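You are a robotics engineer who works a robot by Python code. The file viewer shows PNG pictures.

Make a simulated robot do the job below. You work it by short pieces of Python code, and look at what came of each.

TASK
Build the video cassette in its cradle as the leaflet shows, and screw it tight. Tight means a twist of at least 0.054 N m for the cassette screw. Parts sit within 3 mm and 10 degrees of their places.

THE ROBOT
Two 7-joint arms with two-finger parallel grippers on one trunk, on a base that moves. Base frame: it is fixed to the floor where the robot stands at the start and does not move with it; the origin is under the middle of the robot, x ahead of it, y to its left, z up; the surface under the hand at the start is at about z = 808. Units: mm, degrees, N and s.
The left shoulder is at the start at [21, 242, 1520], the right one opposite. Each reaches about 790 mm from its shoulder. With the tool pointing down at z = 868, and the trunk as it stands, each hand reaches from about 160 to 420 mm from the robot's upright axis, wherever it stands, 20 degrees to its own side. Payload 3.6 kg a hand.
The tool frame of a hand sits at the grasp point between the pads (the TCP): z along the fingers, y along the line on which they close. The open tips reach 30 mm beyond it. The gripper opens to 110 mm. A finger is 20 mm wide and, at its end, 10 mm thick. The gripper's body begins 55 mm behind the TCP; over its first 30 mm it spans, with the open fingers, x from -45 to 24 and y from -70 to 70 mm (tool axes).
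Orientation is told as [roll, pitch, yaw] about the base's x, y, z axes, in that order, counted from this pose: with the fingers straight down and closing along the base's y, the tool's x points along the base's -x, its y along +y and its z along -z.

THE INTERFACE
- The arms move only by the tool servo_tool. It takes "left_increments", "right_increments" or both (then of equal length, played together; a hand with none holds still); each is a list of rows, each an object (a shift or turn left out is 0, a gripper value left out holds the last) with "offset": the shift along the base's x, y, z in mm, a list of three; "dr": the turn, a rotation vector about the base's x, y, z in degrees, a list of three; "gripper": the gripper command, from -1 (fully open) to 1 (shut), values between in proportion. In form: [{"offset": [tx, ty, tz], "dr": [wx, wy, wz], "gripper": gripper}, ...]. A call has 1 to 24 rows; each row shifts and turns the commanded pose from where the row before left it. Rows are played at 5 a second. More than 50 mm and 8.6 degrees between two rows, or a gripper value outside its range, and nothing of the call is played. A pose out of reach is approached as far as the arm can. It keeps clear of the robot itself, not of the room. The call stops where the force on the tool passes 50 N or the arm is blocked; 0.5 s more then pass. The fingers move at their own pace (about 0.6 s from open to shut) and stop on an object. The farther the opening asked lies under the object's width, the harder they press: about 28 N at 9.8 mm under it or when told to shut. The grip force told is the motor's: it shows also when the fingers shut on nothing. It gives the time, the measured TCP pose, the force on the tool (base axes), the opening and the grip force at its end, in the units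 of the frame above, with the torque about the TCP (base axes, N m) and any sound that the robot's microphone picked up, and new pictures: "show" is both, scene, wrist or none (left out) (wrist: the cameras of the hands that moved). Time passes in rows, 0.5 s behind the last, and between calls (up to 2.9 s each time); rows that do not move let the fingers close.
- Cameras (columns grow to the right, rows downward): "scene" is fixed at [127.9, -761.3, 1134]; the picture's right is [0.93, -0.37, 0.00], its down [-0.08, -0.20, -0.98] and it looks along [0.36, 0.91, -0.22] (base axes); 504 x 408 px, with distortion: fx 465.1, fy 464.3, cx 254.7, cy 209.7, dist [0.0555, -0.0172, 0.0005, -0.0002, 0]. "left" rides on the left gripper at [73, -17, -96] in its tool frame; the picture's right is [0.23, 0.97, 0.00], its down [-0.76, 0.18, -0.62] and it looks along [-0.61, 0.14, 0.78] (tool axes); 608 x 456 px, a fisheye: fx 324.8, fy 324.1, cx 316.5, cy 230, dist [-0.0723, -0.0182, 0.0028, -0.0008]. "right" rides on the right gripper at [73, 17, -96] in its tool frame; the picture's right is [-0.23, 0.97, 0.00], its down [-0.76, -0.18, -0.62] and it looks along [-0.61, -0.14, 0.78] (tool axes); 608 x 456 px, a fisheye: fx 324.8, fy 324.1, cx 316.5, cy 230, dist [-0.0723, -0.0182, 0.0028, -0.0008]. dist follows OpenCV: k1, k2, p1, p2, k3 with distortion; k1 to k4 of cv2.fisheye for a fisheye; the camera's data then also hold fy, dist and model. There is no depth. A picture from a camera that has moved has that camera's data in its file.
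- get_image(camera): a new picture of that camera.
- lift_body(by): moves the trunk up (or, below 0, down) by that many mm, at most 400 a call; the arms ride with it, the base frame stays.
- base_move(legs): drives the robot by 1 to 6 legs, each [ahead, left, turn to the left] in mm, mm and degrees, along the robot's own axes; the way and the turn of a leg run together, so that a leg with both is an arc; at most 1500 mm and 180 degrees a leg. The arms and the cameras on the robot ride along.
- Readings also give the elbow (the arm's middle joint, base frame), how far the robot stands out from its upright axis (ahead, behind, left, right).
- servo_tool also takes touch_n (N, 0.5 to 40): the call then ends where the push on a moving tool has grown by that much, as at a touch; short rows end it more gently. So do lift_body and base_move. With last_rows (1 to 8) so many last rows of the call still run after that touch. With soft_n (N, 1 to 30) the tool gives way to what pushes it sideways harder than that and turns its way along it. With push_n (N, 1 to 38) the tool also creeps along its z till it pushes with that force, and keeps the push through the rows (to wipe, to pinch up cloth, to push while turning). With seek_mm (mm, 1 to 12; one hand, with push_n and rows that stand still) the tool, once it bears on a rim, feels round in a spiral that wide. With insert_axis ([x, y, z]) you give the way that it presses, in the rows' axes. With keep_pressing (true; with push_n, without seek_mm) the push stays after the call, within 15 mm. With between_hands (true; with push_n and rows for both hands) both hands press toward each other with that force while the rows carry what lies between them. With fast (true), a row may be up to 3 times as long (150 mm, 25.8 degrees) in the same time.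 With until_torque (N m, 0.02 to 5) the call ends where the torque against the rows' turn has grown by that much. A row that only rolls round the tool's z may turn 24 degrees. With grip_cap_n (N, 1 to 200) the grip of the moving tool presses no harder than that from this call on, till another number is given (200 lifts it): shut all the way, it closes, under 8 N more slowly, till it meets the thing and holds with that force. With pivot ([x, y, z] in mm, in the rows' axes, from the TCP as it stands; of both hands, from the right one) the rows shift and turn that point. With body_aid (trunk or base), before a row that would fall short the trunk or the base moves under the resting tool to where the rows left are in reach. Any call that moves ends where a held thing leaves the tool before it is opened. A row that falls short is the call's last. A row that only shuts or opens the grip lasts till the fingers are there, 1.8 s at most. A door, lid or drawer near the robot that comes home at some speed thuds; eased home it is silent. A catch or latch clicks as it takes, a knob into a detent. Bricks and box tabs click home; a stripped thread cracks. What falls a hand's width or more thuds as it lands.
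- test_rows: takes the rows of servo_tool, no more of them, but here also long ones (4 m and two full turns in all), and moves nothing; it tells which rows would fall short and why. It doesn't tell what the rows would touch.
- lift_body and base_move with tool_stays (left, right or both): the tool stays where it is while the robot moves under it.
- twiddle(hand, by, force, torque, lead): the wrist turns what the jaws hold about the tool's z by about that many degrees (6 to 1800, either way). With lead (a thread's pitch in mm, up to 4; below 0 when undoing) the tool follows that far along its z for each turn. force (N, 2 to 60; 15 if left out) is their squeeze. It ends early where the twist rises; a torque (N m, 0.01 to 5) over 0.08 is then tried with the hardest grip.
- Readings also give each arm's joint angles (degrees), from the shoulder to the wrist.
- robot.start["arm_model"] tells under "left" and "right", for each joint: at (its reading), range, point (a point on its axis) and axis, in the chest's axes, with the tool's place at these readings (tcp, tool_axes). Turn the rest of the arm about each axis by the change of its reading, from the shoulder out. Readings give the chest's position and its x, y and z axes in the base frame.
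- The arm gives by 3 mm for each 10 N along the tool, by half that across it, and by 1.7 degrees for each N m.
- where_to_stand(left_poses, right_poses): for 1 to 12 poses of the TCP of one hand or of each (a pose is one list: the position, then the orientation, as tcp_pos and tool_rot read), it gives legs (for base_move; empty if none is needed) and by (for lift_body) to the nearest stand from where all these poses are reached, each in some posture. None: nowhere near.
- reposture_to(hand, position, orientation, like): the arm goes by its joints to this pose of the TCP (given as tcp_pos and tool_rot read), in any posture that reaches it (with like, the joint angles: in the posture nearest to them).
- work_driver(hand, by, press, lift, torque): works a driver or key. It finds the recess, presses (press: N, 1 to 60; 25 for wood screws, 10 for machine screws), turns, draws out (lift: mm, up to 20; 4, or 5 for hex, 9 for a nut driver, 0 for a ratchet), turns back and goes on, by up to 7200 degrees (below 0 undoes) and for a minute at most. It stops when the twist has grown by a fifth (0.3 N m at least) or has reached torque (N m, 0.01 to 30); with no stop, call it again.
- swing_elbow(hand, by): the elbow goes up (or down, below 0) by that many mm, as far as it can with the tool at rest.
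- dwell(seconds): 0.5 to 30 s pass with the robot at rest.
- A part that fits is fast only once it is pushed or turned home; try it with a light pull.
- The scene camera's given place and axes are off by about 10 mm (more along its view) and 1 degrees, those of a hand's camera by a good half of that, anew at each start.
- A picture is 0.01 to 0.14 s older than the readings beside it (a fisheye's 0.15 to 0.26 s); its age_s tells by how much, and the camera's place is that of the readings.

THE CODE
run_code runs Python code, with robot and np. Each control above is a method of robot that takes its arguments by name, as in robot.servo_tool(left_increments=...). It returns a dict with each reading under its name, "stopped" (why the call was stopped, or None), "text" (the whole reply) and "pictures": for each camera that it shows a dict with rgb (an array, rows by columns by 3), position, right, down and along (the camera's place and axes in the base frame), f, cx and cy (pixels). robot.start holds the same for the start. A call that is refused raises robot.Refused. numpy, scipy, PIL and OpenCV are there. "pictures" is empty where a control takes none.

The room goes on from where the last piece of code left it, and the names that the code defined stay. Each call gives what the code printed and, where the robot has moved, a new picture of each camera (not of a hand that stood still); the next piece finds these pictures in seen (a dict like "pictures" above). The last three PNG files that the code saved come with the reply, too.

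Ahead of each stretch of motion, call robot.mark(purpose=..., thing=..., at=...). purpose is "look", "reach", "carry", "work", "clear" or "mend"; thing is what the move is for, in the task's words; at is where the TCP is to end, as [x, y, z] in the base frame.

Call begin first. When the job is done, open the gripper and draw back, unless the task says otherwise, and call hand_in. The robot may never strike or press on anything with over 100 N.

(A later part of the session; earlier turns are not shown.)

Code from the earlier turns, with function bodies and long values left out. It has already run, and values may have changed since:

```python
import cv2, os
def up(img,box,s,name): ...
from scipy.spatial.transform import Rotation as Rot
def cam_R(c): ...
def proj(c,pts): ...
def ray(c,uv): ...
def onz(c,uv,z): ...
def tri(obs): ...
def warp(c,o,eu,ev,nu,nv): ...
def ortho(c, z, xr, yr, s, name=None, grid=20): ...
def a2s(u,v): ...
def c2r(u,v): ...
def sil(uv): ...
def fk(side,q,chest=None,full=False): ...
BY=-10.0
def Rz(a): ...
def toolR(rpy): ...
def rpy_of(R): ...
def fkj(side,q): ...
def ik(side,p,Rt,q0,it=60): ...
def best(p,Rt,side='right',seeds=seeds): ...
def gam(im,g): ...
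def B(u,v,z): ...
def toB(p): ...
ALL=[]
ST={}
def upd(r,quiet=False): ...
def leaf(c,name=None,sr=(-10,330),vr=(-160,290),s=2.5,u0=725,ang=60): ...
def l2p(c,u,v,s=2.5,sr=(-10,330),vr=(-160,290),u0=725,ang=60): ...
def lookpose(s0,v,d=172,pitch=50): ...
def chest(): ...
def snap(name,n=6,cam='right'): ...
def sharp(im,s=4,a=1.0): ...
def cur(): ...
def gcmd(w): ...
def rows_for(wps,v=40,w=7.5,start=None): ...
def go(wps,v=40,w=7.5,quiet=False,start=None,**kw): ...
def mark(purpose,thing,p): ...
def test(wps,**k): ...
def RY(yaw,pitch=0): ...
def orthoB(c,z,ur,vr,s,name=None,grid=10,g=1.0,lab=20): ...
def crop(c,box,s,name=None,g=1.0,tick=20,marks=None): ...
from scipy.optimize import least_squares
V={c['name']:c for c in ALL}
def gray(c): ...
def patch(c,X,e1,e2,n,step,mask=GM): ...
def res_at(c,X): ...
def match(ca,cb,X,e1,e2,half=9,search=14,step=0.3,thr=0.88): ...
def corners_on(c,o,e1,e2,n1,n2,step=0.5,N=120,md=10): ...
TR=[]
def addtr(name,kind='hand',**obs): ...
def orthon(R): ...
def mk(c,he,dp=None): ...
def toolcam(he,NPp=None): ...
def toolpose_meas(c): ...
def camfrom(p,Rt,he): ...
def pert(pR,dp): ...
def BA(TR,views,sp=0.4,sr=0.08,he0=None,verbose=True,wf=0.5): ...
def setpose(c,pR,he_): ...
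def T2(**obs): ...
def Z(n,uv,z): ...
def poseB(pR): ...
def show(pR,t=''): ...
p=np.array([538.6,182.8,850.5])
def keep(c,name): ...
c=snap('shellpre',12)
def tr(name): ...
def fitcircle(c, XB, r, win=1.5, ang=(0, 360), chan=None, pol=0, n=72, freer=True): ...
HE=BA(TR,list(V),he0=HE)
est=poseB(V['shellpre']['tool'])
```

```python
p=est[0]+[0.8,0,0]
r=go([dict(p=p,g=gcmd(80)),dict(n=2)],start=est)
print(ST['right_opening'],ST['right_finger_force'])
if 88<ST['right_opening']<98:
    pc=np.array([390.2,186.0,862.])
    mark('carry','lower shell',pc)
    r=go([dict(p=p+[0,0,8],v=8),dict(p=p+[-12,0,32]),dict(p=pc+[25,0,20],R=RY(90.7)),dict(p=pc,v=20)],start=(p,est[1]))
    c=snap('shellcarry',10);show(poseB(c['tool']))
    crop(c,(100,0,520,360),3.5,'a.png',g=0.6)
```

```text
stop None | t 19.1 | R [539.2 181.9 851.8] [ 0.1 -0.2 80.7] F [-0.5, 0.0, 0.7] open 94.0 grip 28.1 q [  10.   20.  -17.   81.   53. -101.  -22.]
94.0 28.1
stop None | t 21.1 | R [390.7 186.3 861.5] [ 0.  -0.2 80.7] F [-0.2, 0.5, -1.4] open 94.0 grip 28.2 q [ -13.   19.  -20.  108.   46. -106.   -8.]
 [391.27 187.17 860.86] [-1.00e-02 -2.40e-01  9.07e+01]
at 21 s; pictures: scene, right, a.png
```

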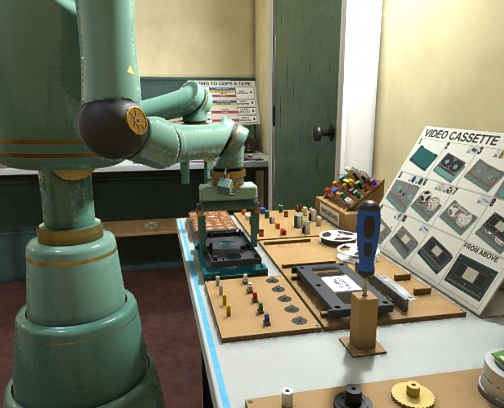

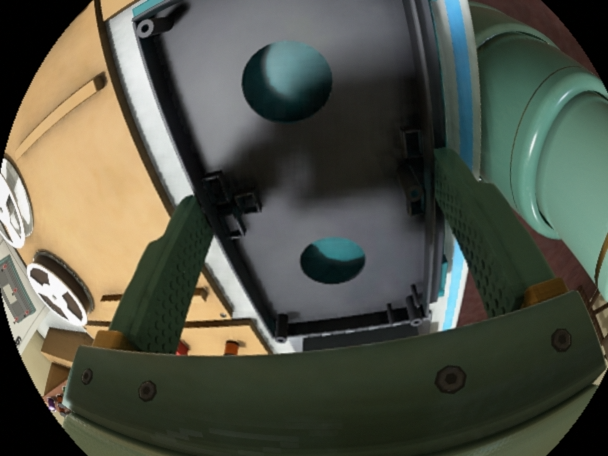

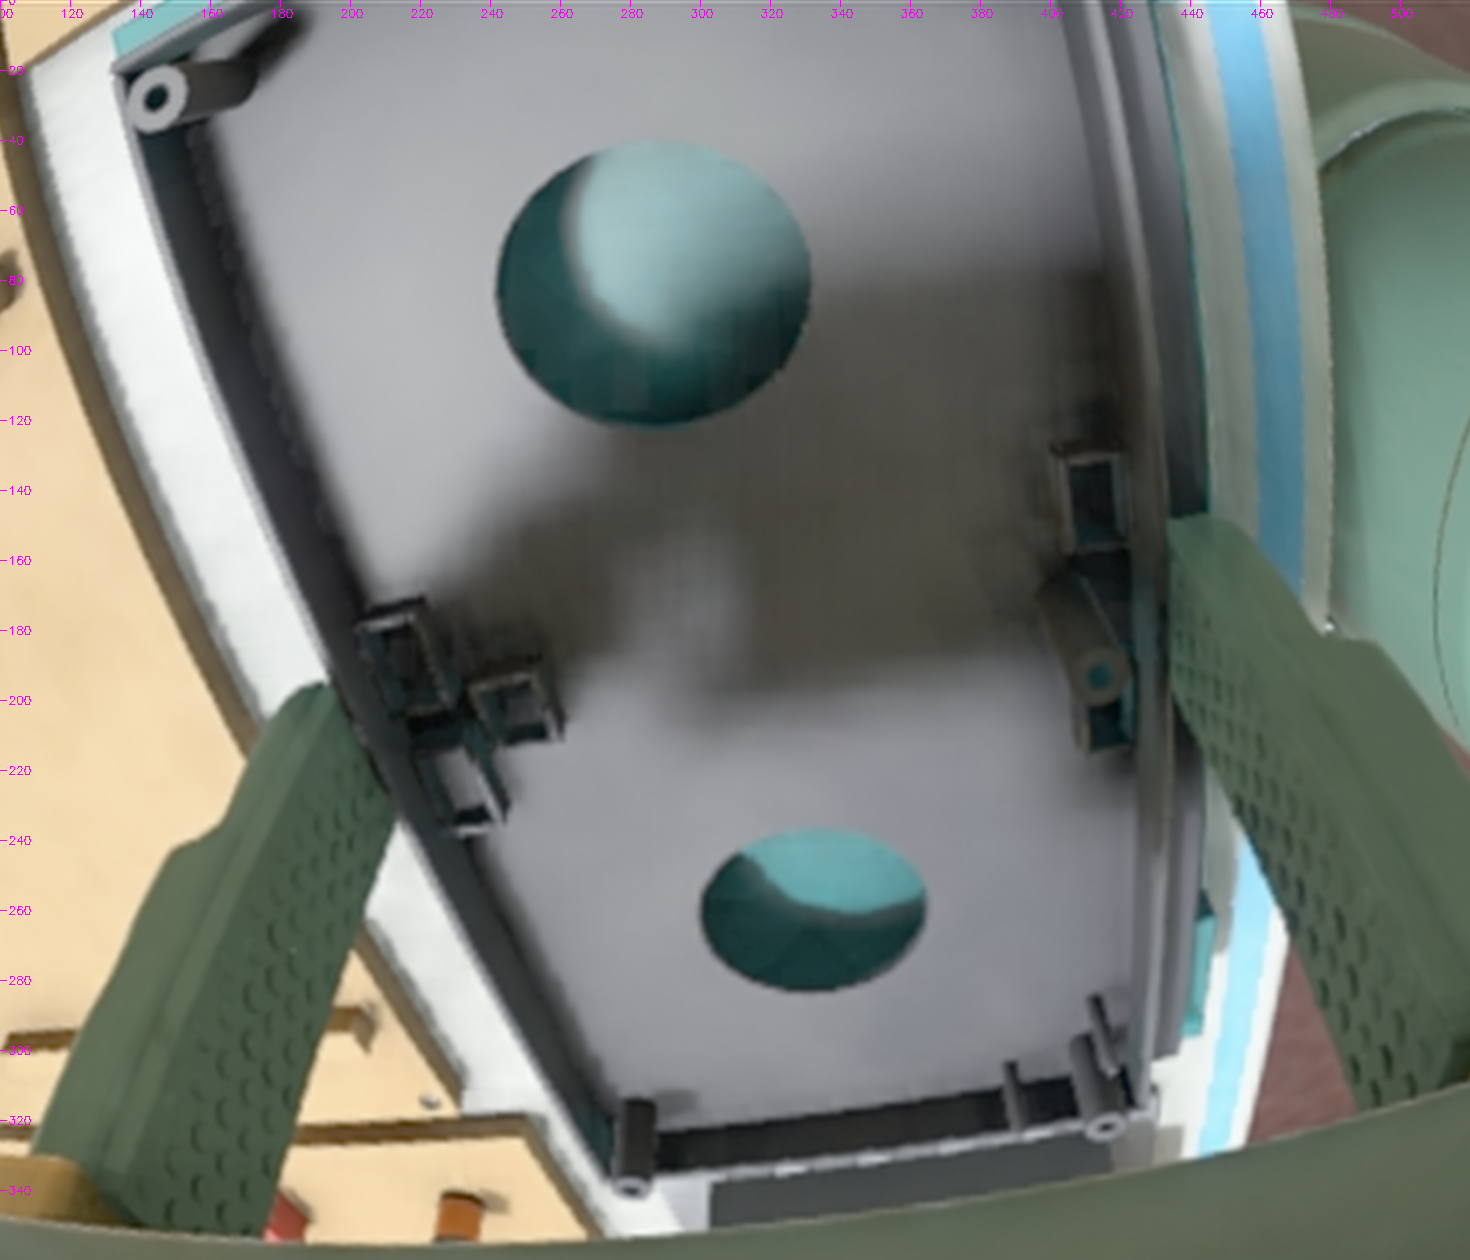

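```python
o_=(toB(tr('hR')['X'])+toB(tr('hL')['X']))/2
d_=(toB(tr('bBL')['X'])-toB(tr('bBR')['X']))+(toB(tr('hL')['X'])-toB(tr('hR')['X']));yw=np.degrees(np.arctan2(-d_[0],d_[1]));print(o_,yw)
SM={t['name']:Rz(-yw)@(toB(t['X'])-o_) for t in TR if t.get('name') in('bBR','bBL','bFM','bFL','hR','hL','wBR','pinLF','pinLS')}
for k,v in SM.items(): print(k,np.round(v,2))
def fitpose(c,model,obs,x0,prior=None,sig=0.25):
    # pose (u,v,z,rx,ry,rz) in the bench frame of a rigid model seen in view c
    ks=list(obs);Pm=np.array([model[k] for k in ks]);q=np.array([obs[k] for k in ks],float);x0=np.array(x0,float)
    pr=np.array(prior if prior is not None else [50,50,50,20,20,20],float)
    def f(x):
        Pw=(Pm@Rot.from_euler('xyz',x[3:],degrees=True).as_matrix().T+x[:3])@Rz(BY).T
        return np.r_[((proj(c,Pw)-q)/sig).ravel(),(x-x0)/pr]
    s=least_squares(f,x0,loss='soft_l1',f_scale=2);return s.x,np.round(s.fun[:-6].reshape(-1,2)*sig,2)
c=V['shellcarry']
obs=dict(bBR=(100+156/3.5,96/3.5),bFM=(100+1099/3.5,677/3.5),bBL=(100+631/3.5,1188/3.5),bFL=(100+1105/3.5,1126/3.5))
for n,X0 in dict(hR=(392.5,142.5,827.5),hL=(391.7,232.5,827.5)).items():
    X,rr,e=fitcircle(c,X0,16.4,2.5);obs[n]=proj(c,B(*X));print(X,rr,e)
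xs,e=fitpose(c,SM,obs,[392,187,827,0,0,.7]);print(np.round(xs,2),e)
for z in (816,817,818):
    a=Z('shellcarry',(132,9.4),z);b=Z('shellcarry',(443.7,296),z);print(a,b,(a+b)/2,np.linalg.norm(a-b))
print(np.linalg.norm(np.array([448.3,84.7])-[324.5,288.3]))
print([Z('shellcarry',(100+1130/3.5*0+430/3.5,1101/3.5),z) for z in (806,806.7,807.5)])
crop(c,(110,0,190,50),12,'a.png',g=0.6,tick=10);crop(c,(410,245,470,330),12,'b.png',g=0.6,tick=10)
```

```text
[539.97499642 182.88737085 817.12338562] 0.41432494445559565
bBR [ 37.49 -84.28  17.62]
bFM [-37.92  -0.06  17.1 ]
bFL [-39.5   84.18  17.33]
bBL [37.52 84.7  17.31]
hR [ 2.000e-02 -4.492e+01  3.000e-01]
hL [-2.000e-02  4.492e+01 -3.000e-01]
wBR [ 45.57 -92.3   10.75]
pinLF [-40.44  72.98  14.46]
pinLS [-25.55  87.12  12.73]
[392.86648791 142.71382964 827.5       ] 16.205901726264543 0.08877641918346385
[392.03748656 232.53471115 827.5       ] 16.212323254358488 0.0768320876328796
[ 3.9231e+02  1.8763e+02  8.2763e+02 -8.0000e-02  1.8000e-01  3.7000e-01] [[-0.21  0.09]
 [-0.14 -0.19]
 [-0.23  0.1 ]
 [ 0.08  0.2 ]
 [ 0.55  0.12]
 [ 0.05 -0.33]]
[450.9   85.18 816.  ] [326.54 291.6  816.  ] [388.72 188.39 816.  ] 240.9867755707769
[450.31  85.46 817.  ] [326.94 290.24 817.  ] [388.625 187.85  817.   ] 239.07113021023682
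[449.72  85.74 818.  ] [327.34 288.88 818.  ] [388.53 187.31 818.  ] 237.15548486172528
238.28428399707775
[array([483.78, 294.14, 806.  ]), array([483.23, 293.24, 806.7 ]), array([482.59, 292.22, 807.5 ])]
at 21 s; pictures: a.png, b.png
```

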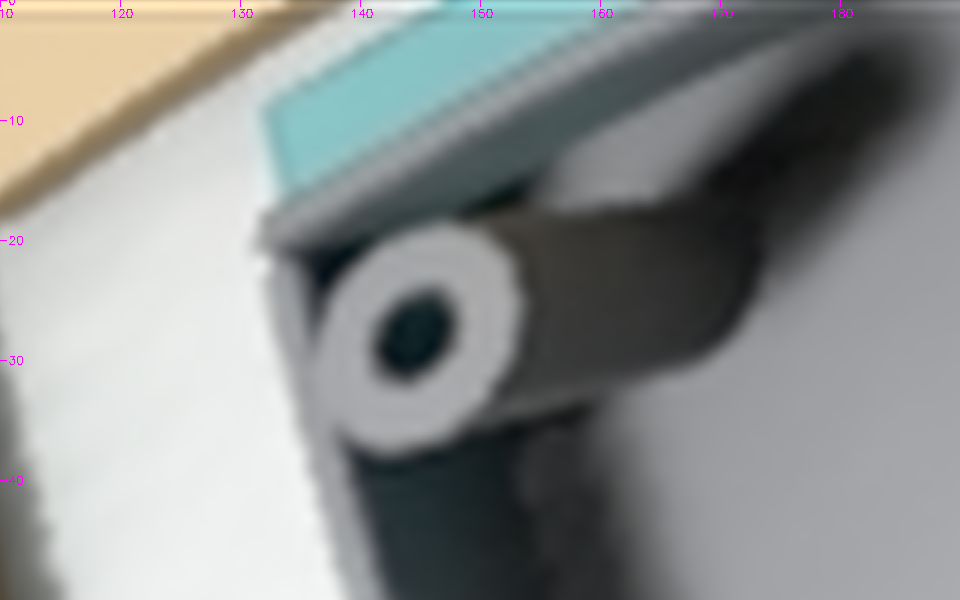

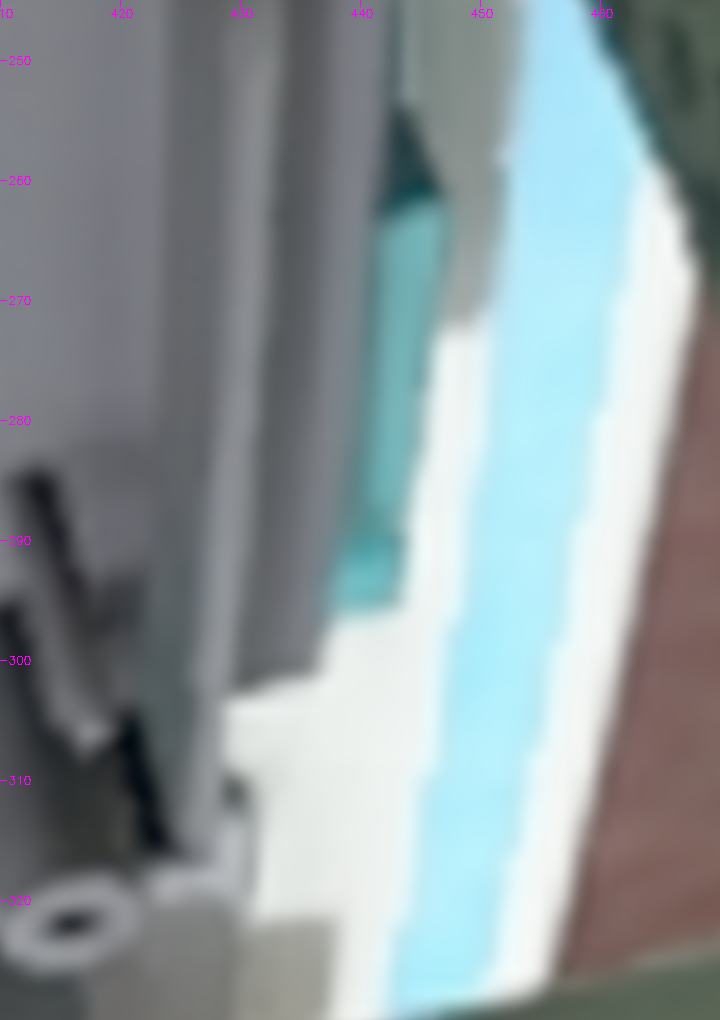

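```python
est=poseB(c['tool']);p=est[0]+[0.9,0,0];R=Rz(0.25)@est[1]
mark('carry','lower shell',p-[0,0,16])
r=go([dict(p=p-[0,0,6],R=R,v=4),dict(p=p-[0,0,12],v=2),dict(p=p-[0,0,21],v=1)],start=est,touch_n=3)
print(ST['right_torque'])
c=snap('shelldown',10);show(poseB(c['tool']))
crop(c,(100,0,520,360),3.5,'a.png',g=0.6)
```

```text
stop stopped in row 6 (right hand): the force on the tool changed by as much as was asked; the commanded pose now lies on the row's line, as far along as the tool got | t 22.8 | R [392.6 186.  853. ] [ 0.  -0.2 80.7] F [0.2, -0.6, -1.7] open 94.0 grip 28.2 q [ -12.   19.  -21.  106.   45. -103.   -9.]
[0.01, 0.0, -0.03]
 [392.53 186.75 852.14] [-3.000e-02 -1.800e-01  9.074e+01]
at 23 s; pictures: scene, right, a.png
```

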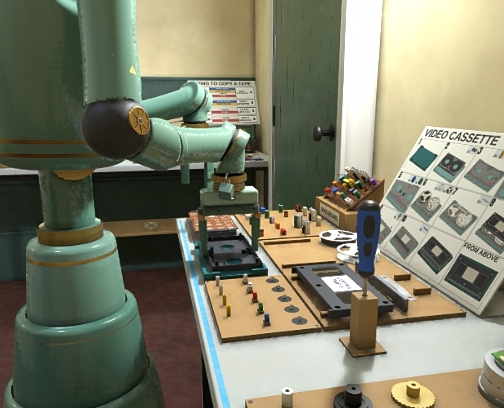

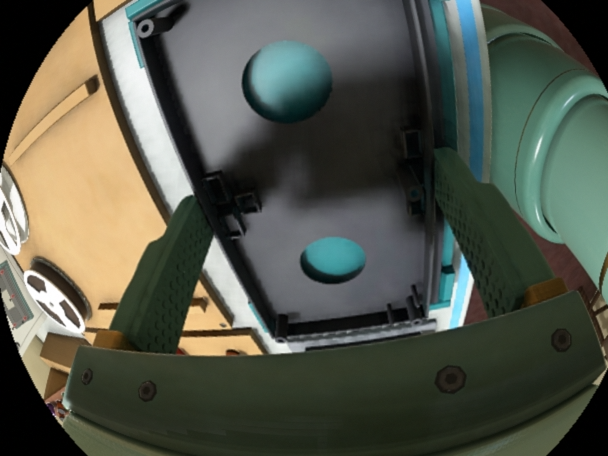

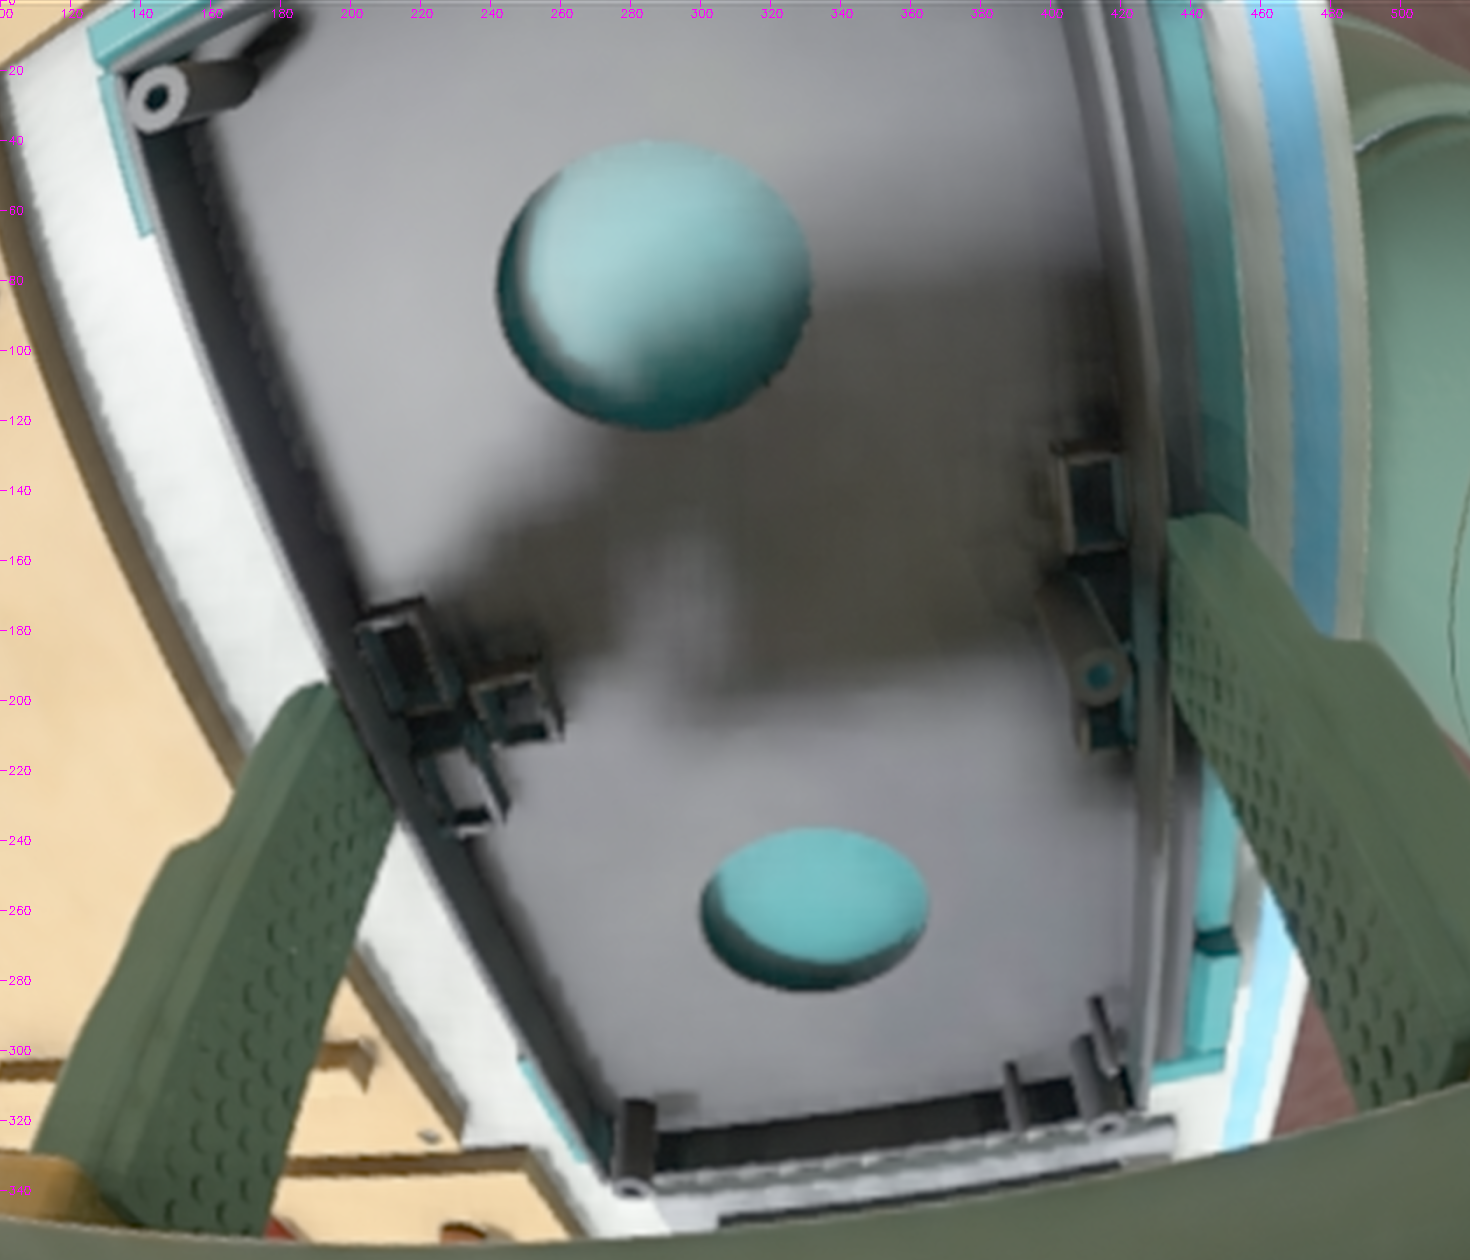

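```python
c=V['shelldown']
obs=dict(bBR=(100+156/3.5,96/3.5),bFM=(100+1099/3.5,677/3.5),bBL=(100+631/3.5,1188/3.5),bFL=(100+1107/3.5,1126/3.5))
for n,X0 in dict(hR=(394,142.5,819),hL=(393,232.5,819)).items():
    X,rr,e=fitcircle(c,X0,16.4,2.5);obs[n]=proj(c,B(*X))
xs,e=fitpose(c,SM,obs,[392,187,819,0,0,.7]);print(np.round(xs,2))
crop(c,(110,0,190,80),12,'a.png',g=0.6,tick=10);crop(c,(410,255,470,330),12,'b.png',g=0.6,tick=10)
orthoB(c,817,(315,460),(75,300),6.5,'c.png',g=0.6)
```

```text
[ 3.9353e+02  1.8718e+02  8.1892e+02 -1.1000e-01  2.2000e-01  4.6000e-01]
at 23 s; pictures: a.png, b.png, c.png
```

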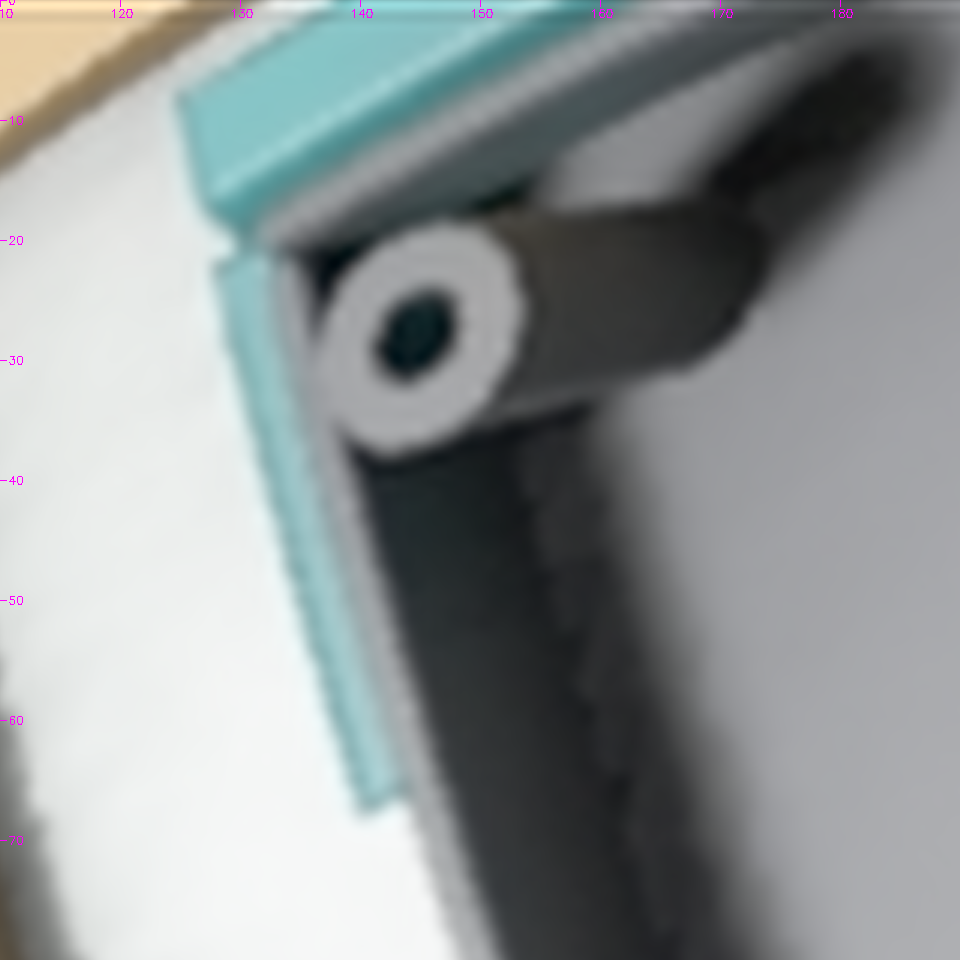

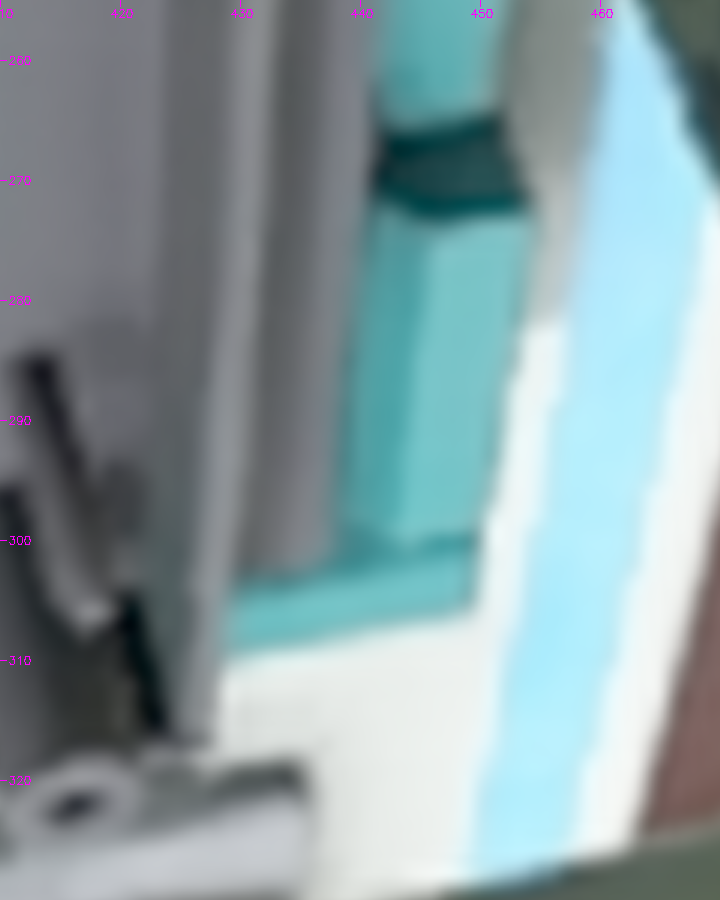

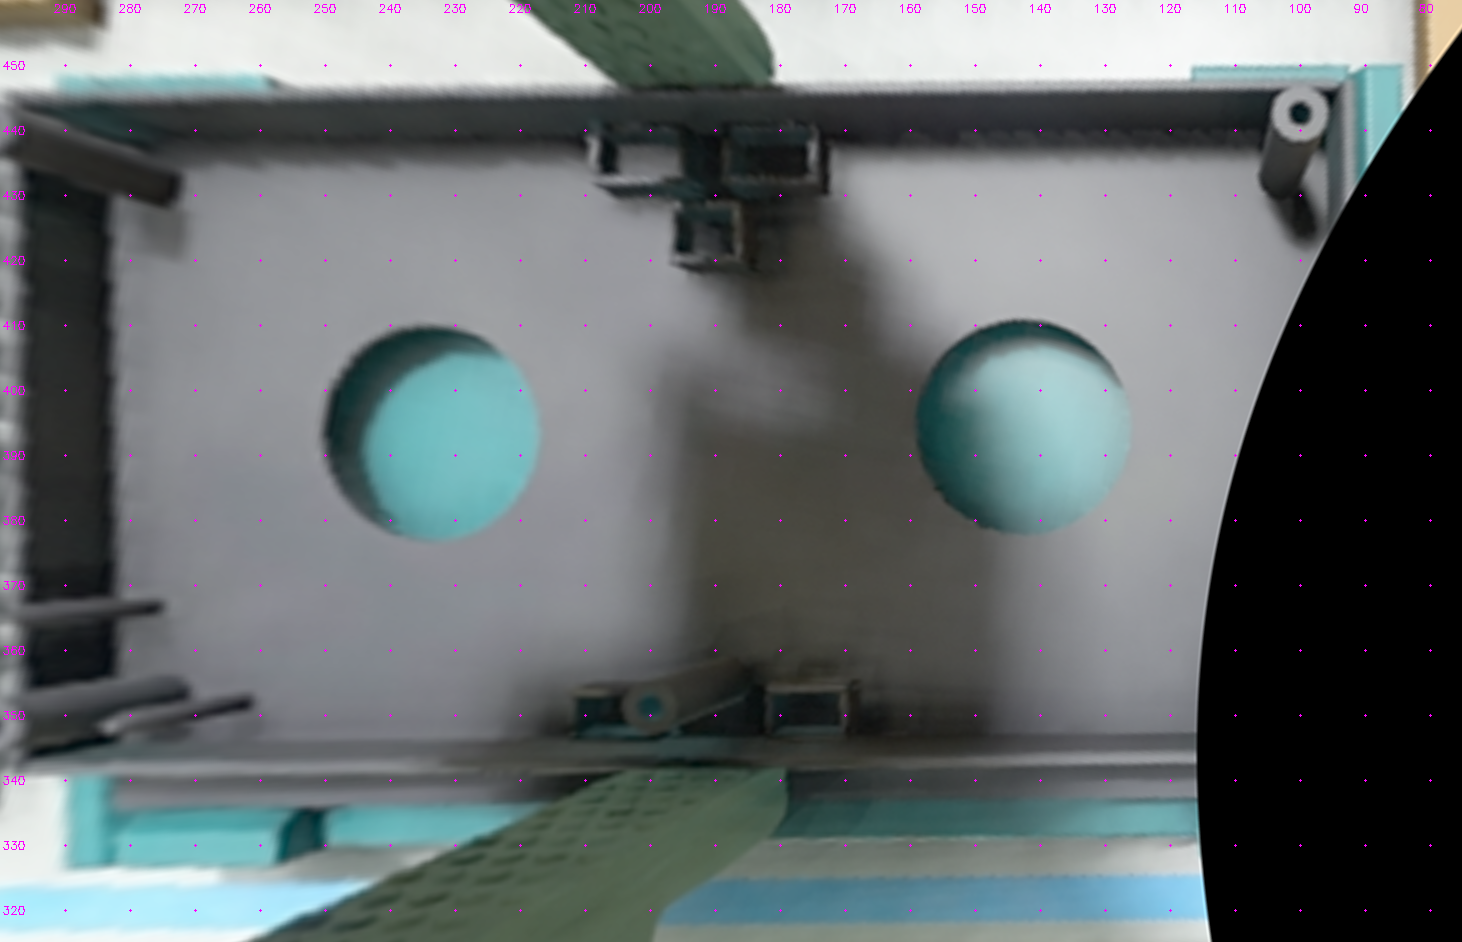

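```python
est=poseB(c['tool']);p=est[0]+[-0.2,0,0]
r=go([dict(p=p-[0,0,4],v=2),dict(p=p-[0,0,12],v=1)],start=est,touch_n=5)
print(ST['right_torque'])
c=snap('shelldown2',10);show(poseB(c['tool']))
crop(c,(100,0,520,360),3.5,'a.png',g=0.6)
```

```text
stop stopped in row 7 (right hand): the force on the tool changed by as much as was asked; the commanded pose now lies on the row's line, as far along as the tool got | t 24.6 | R [391.4 186.3 847.3] [-0.1  0.2 80.7] F [-1.8, -0.3, 4.3] open 94.0 grip 28.2 q [ -12.   19.  -21.  105.   44. -103.   -9.]
[-0.04, 0.29, 0.0]
 [391.47 186.24 847.4 ] [-4.000e-02  2.800e-01  9.065e+01]
at 25 s; pictures: scene, right, a.png
```

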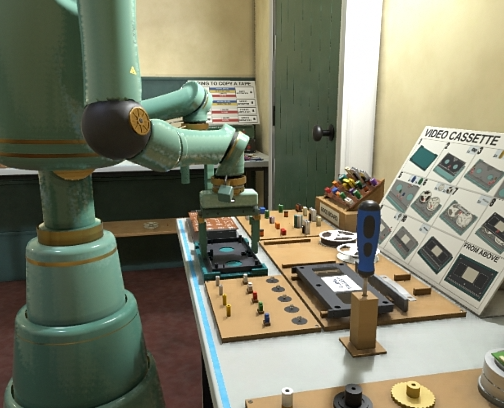

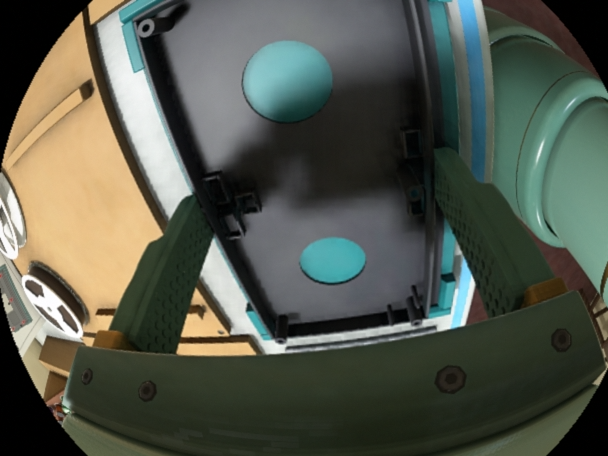

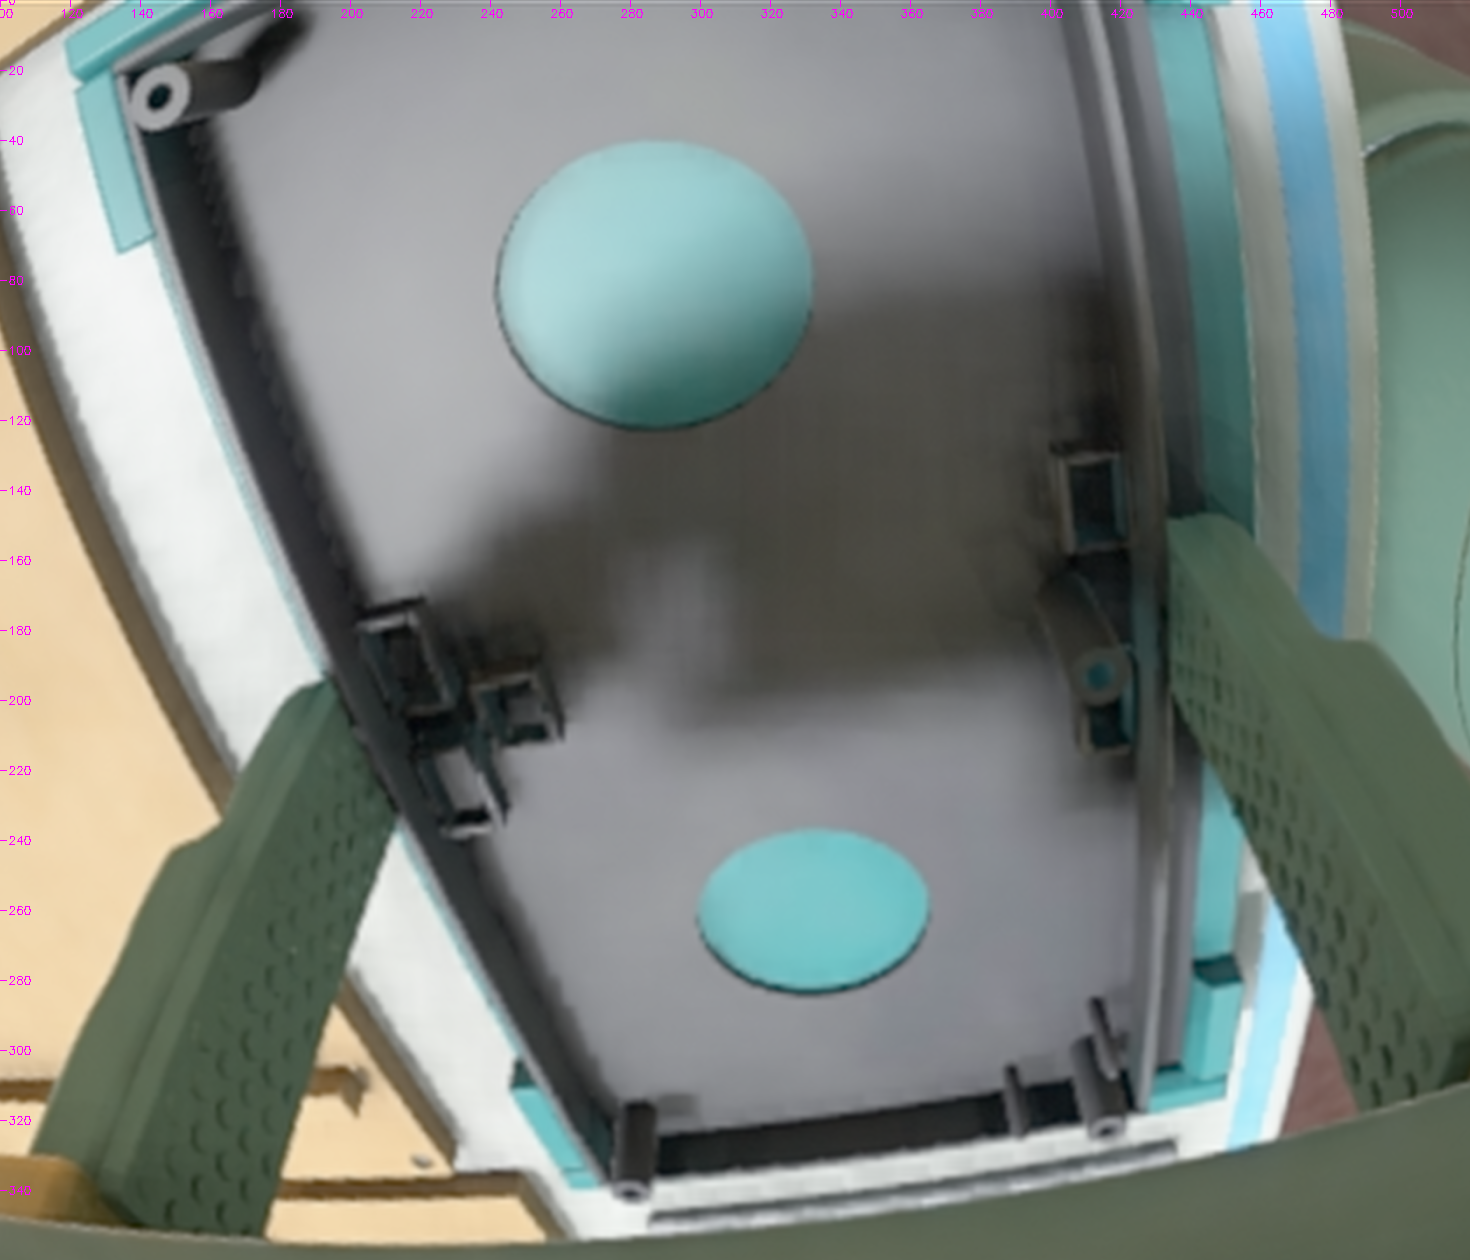

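```python
est=poseB(c['tool']);p=est[0]
mark('clear','lower shell',p+[0,0,40])
r=go([dict(p=p+[0,0,0.8],g=-1),dict(n=1),dict(p=p+[0,0,35],v=25)],start=est)
c=snap('shellin',10);show(poseB(c['tool']))
pv=np.array([385,-40,888.])
mark('reach','yellow guide sleeve',pv)
r=go([dict(p=pv,R=RY(0.5),g=gcmd(60))],start=poseB(c['tool']))
c=snap('parts',10);show(poseB(c['tool']))
crop(c,(130,0,520,240),4,'a.png',g=0.9)
orthoB(c,807,(315,480),(-120,80),7,'b.png',g=0.9)
```

```text
stop None | t 26.5 | R [392.1 186.4 883.5] [-0.1  0.2 80.7] F [-0.4, 1.0, -0.1] open 110.2 grip 0.1 q [ -13.   19.  -19.  112.   49. -112.   -5.]
 [391.91 186.38 882.91] [-4.000e-02  1.900e-01  9.068e+01]
stop None | t 29.6 | R [385.8 -40.8 887.8] [ 0.   0.1 -9.4] F [1.0, 0.2, -0.8] open 59.5 grip 0.0 q [ -33.   12.   27.  113.   57. -104.   38.]
 [385.62 -41.46 887.51] [-0.01  0.07  0.65]
at 30 s; pictures: scene, right, a.png, b.png
```

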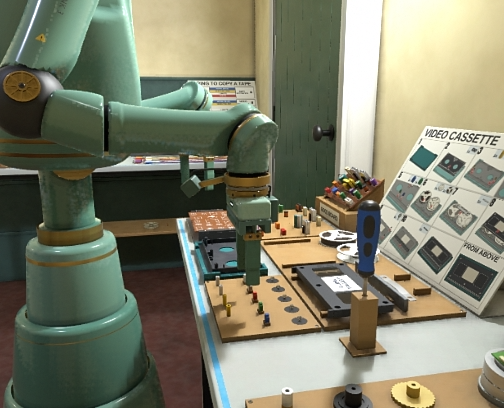

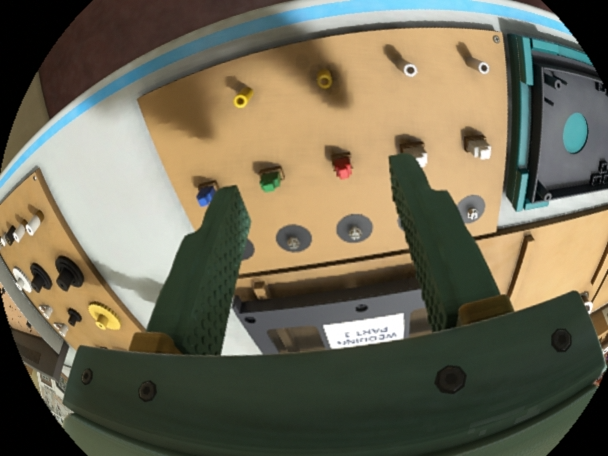

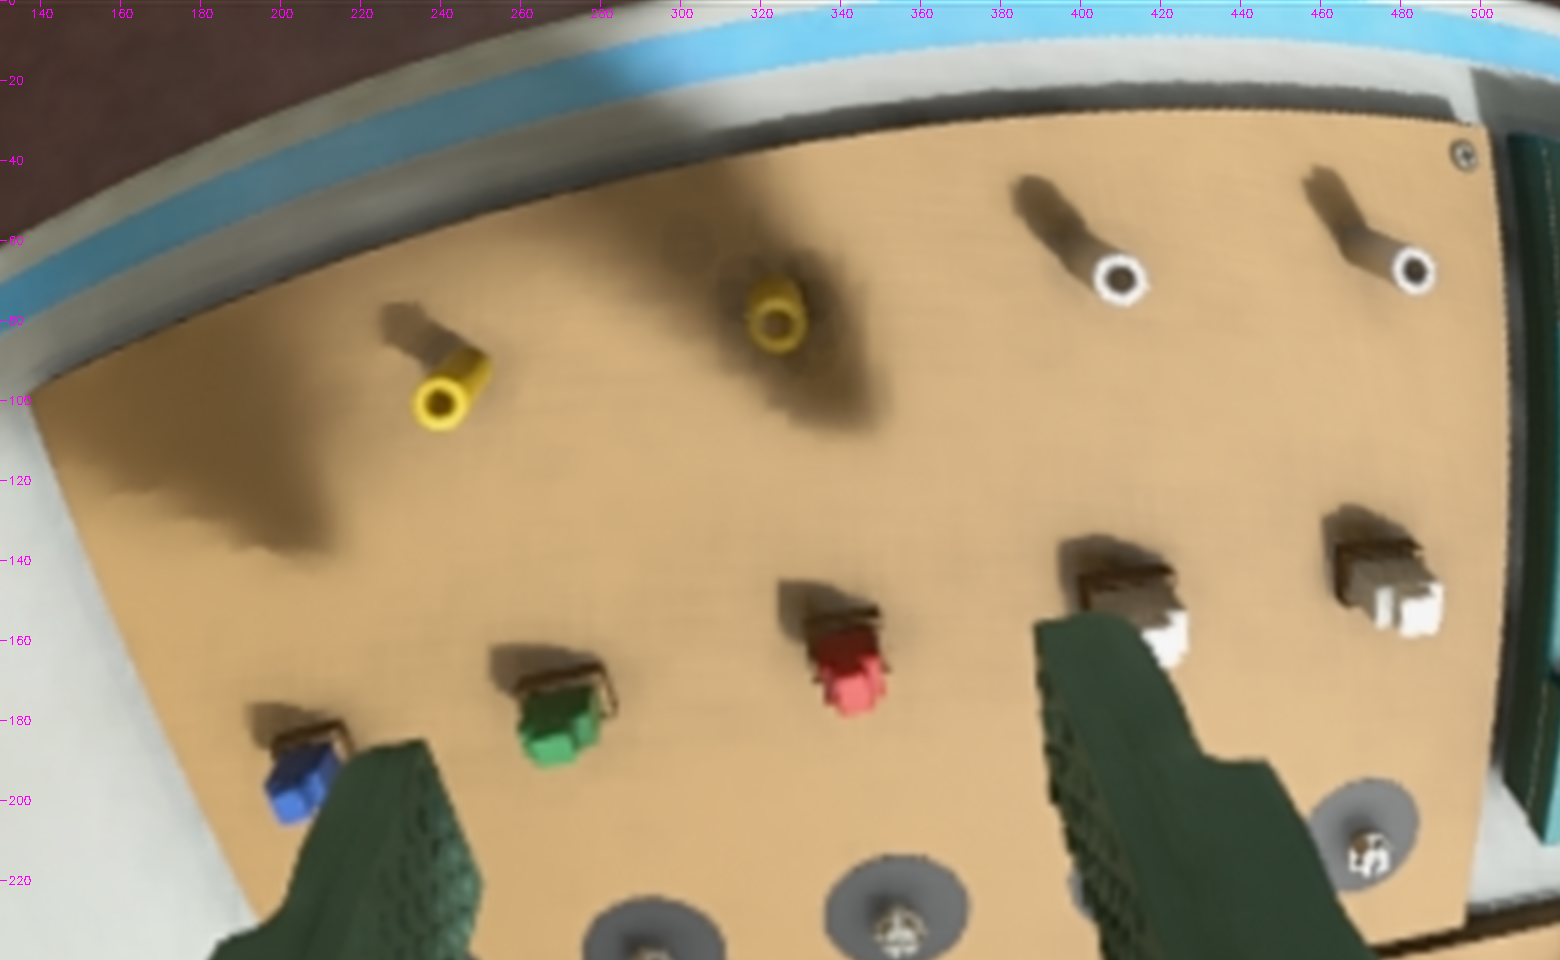

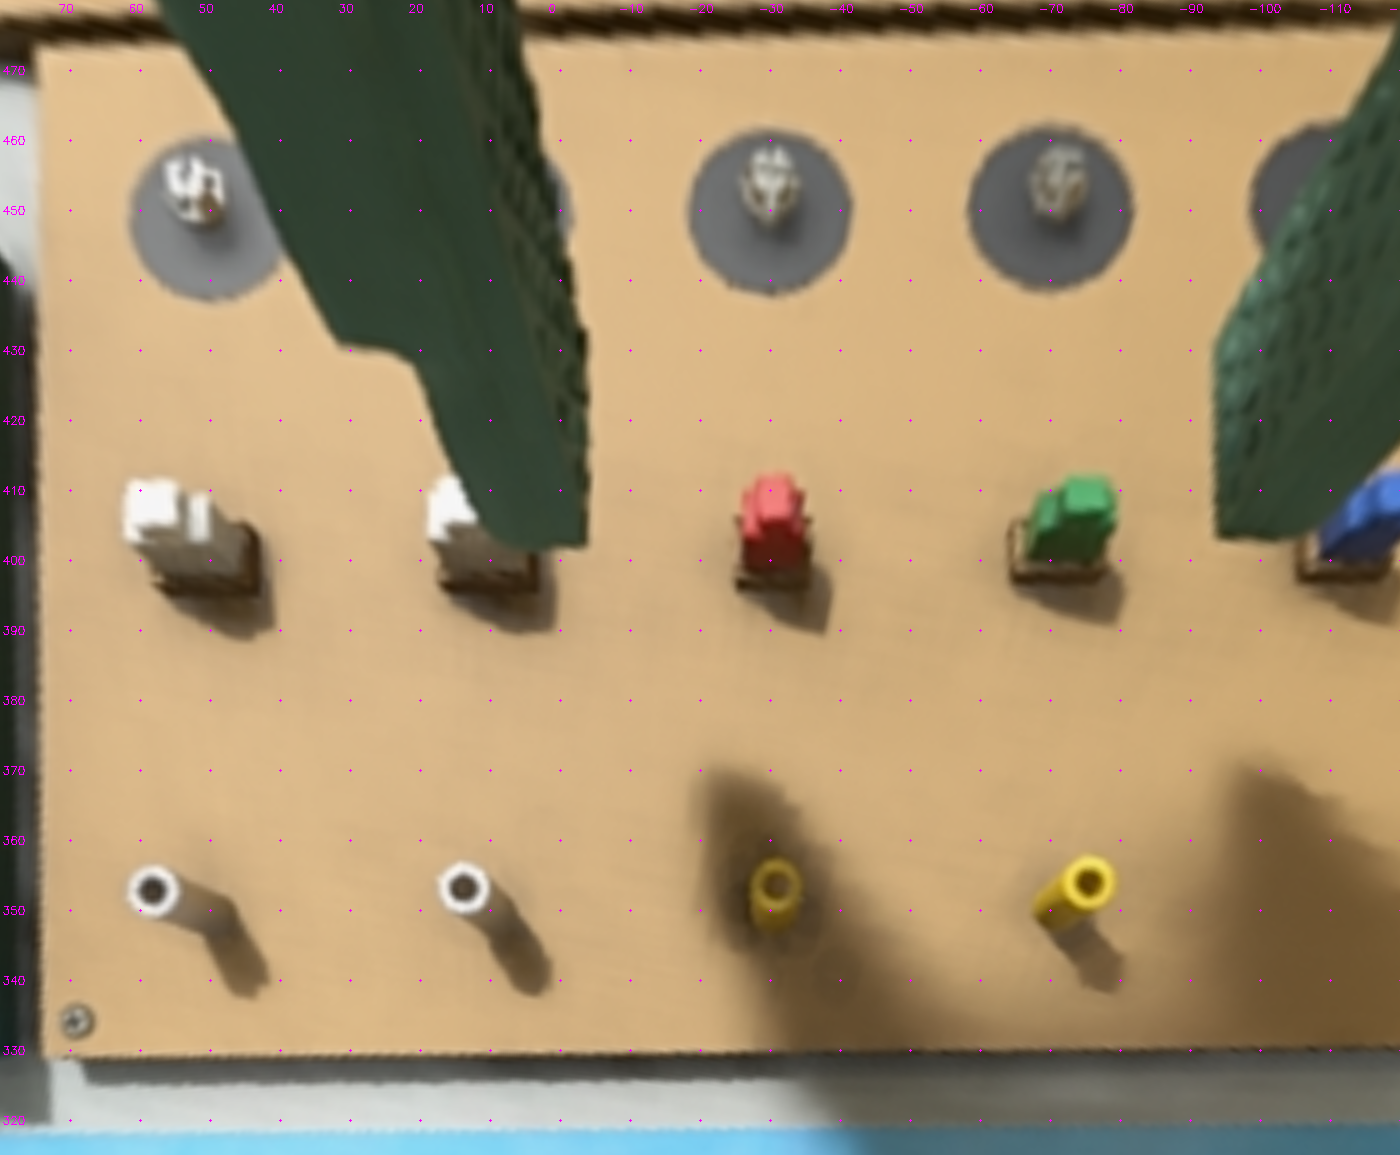

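```python
c=V['parts']
for n,(u,v) in dict(d1=(449,50),d3=(450,-30),d4=(450.5,-70)).items(): print(n,fitcircle(c,(u,v,807),11.8,1.5))
SL={}
for n,uv,z in [('s1',(483.5,67.7),823.3),('s2',(410,69.7),823.3),('y1',(324.2,81),824.3),('y2',(240,100.7),824.3)]:
    X0=Z('parts',uv,z);X,rr,e=fitcircle(c,X0,1.7,0.7);X2,r2,e2=fitcircle(c,X,3.2,0.6);SL[n]=X;print(n,np.round(X,2),round(rr,2),np.round(X2,2),round(r2,2))
crop(V['shellin'],(130,0,470,330),4.5,'a.png',g=0.55,tick=10)
crop(c,(495,20,608,220),7,'b.png',g=0.55,tick=10)
```

```text
d1 (array([448.71540815,  49.91734191, 807.        ]), np.float64(11.714064321081356), 0.13743771940268765)
d3 (array([449.62623667, -29.98859705, 807.        ]), np.float64(11.715766201336638), 0.12918031057033197)
d4 (array([450.16482658, -69.93110205, 807.        ]), np.float64(11.78162864405969), 0.17284632861994892)
s1 [349.47  49.64 823.3 ] 1.68 [349.43  49.62 823.3 ] 3.19
s2 [349.81   9.72 823.3 ] 1.72 [349.81   9.63 823.3 ] 3.15
y1 [349.93 -30.45 824.3 ] 1.83 [349.95 -30.42 824.3 ] 3.22
y2 [350.22 -70.43 824.3 ] 1.7 [350.35 -70.23 824.3 ] 3.19
at 30 s; pictures: a.png, b.png
```

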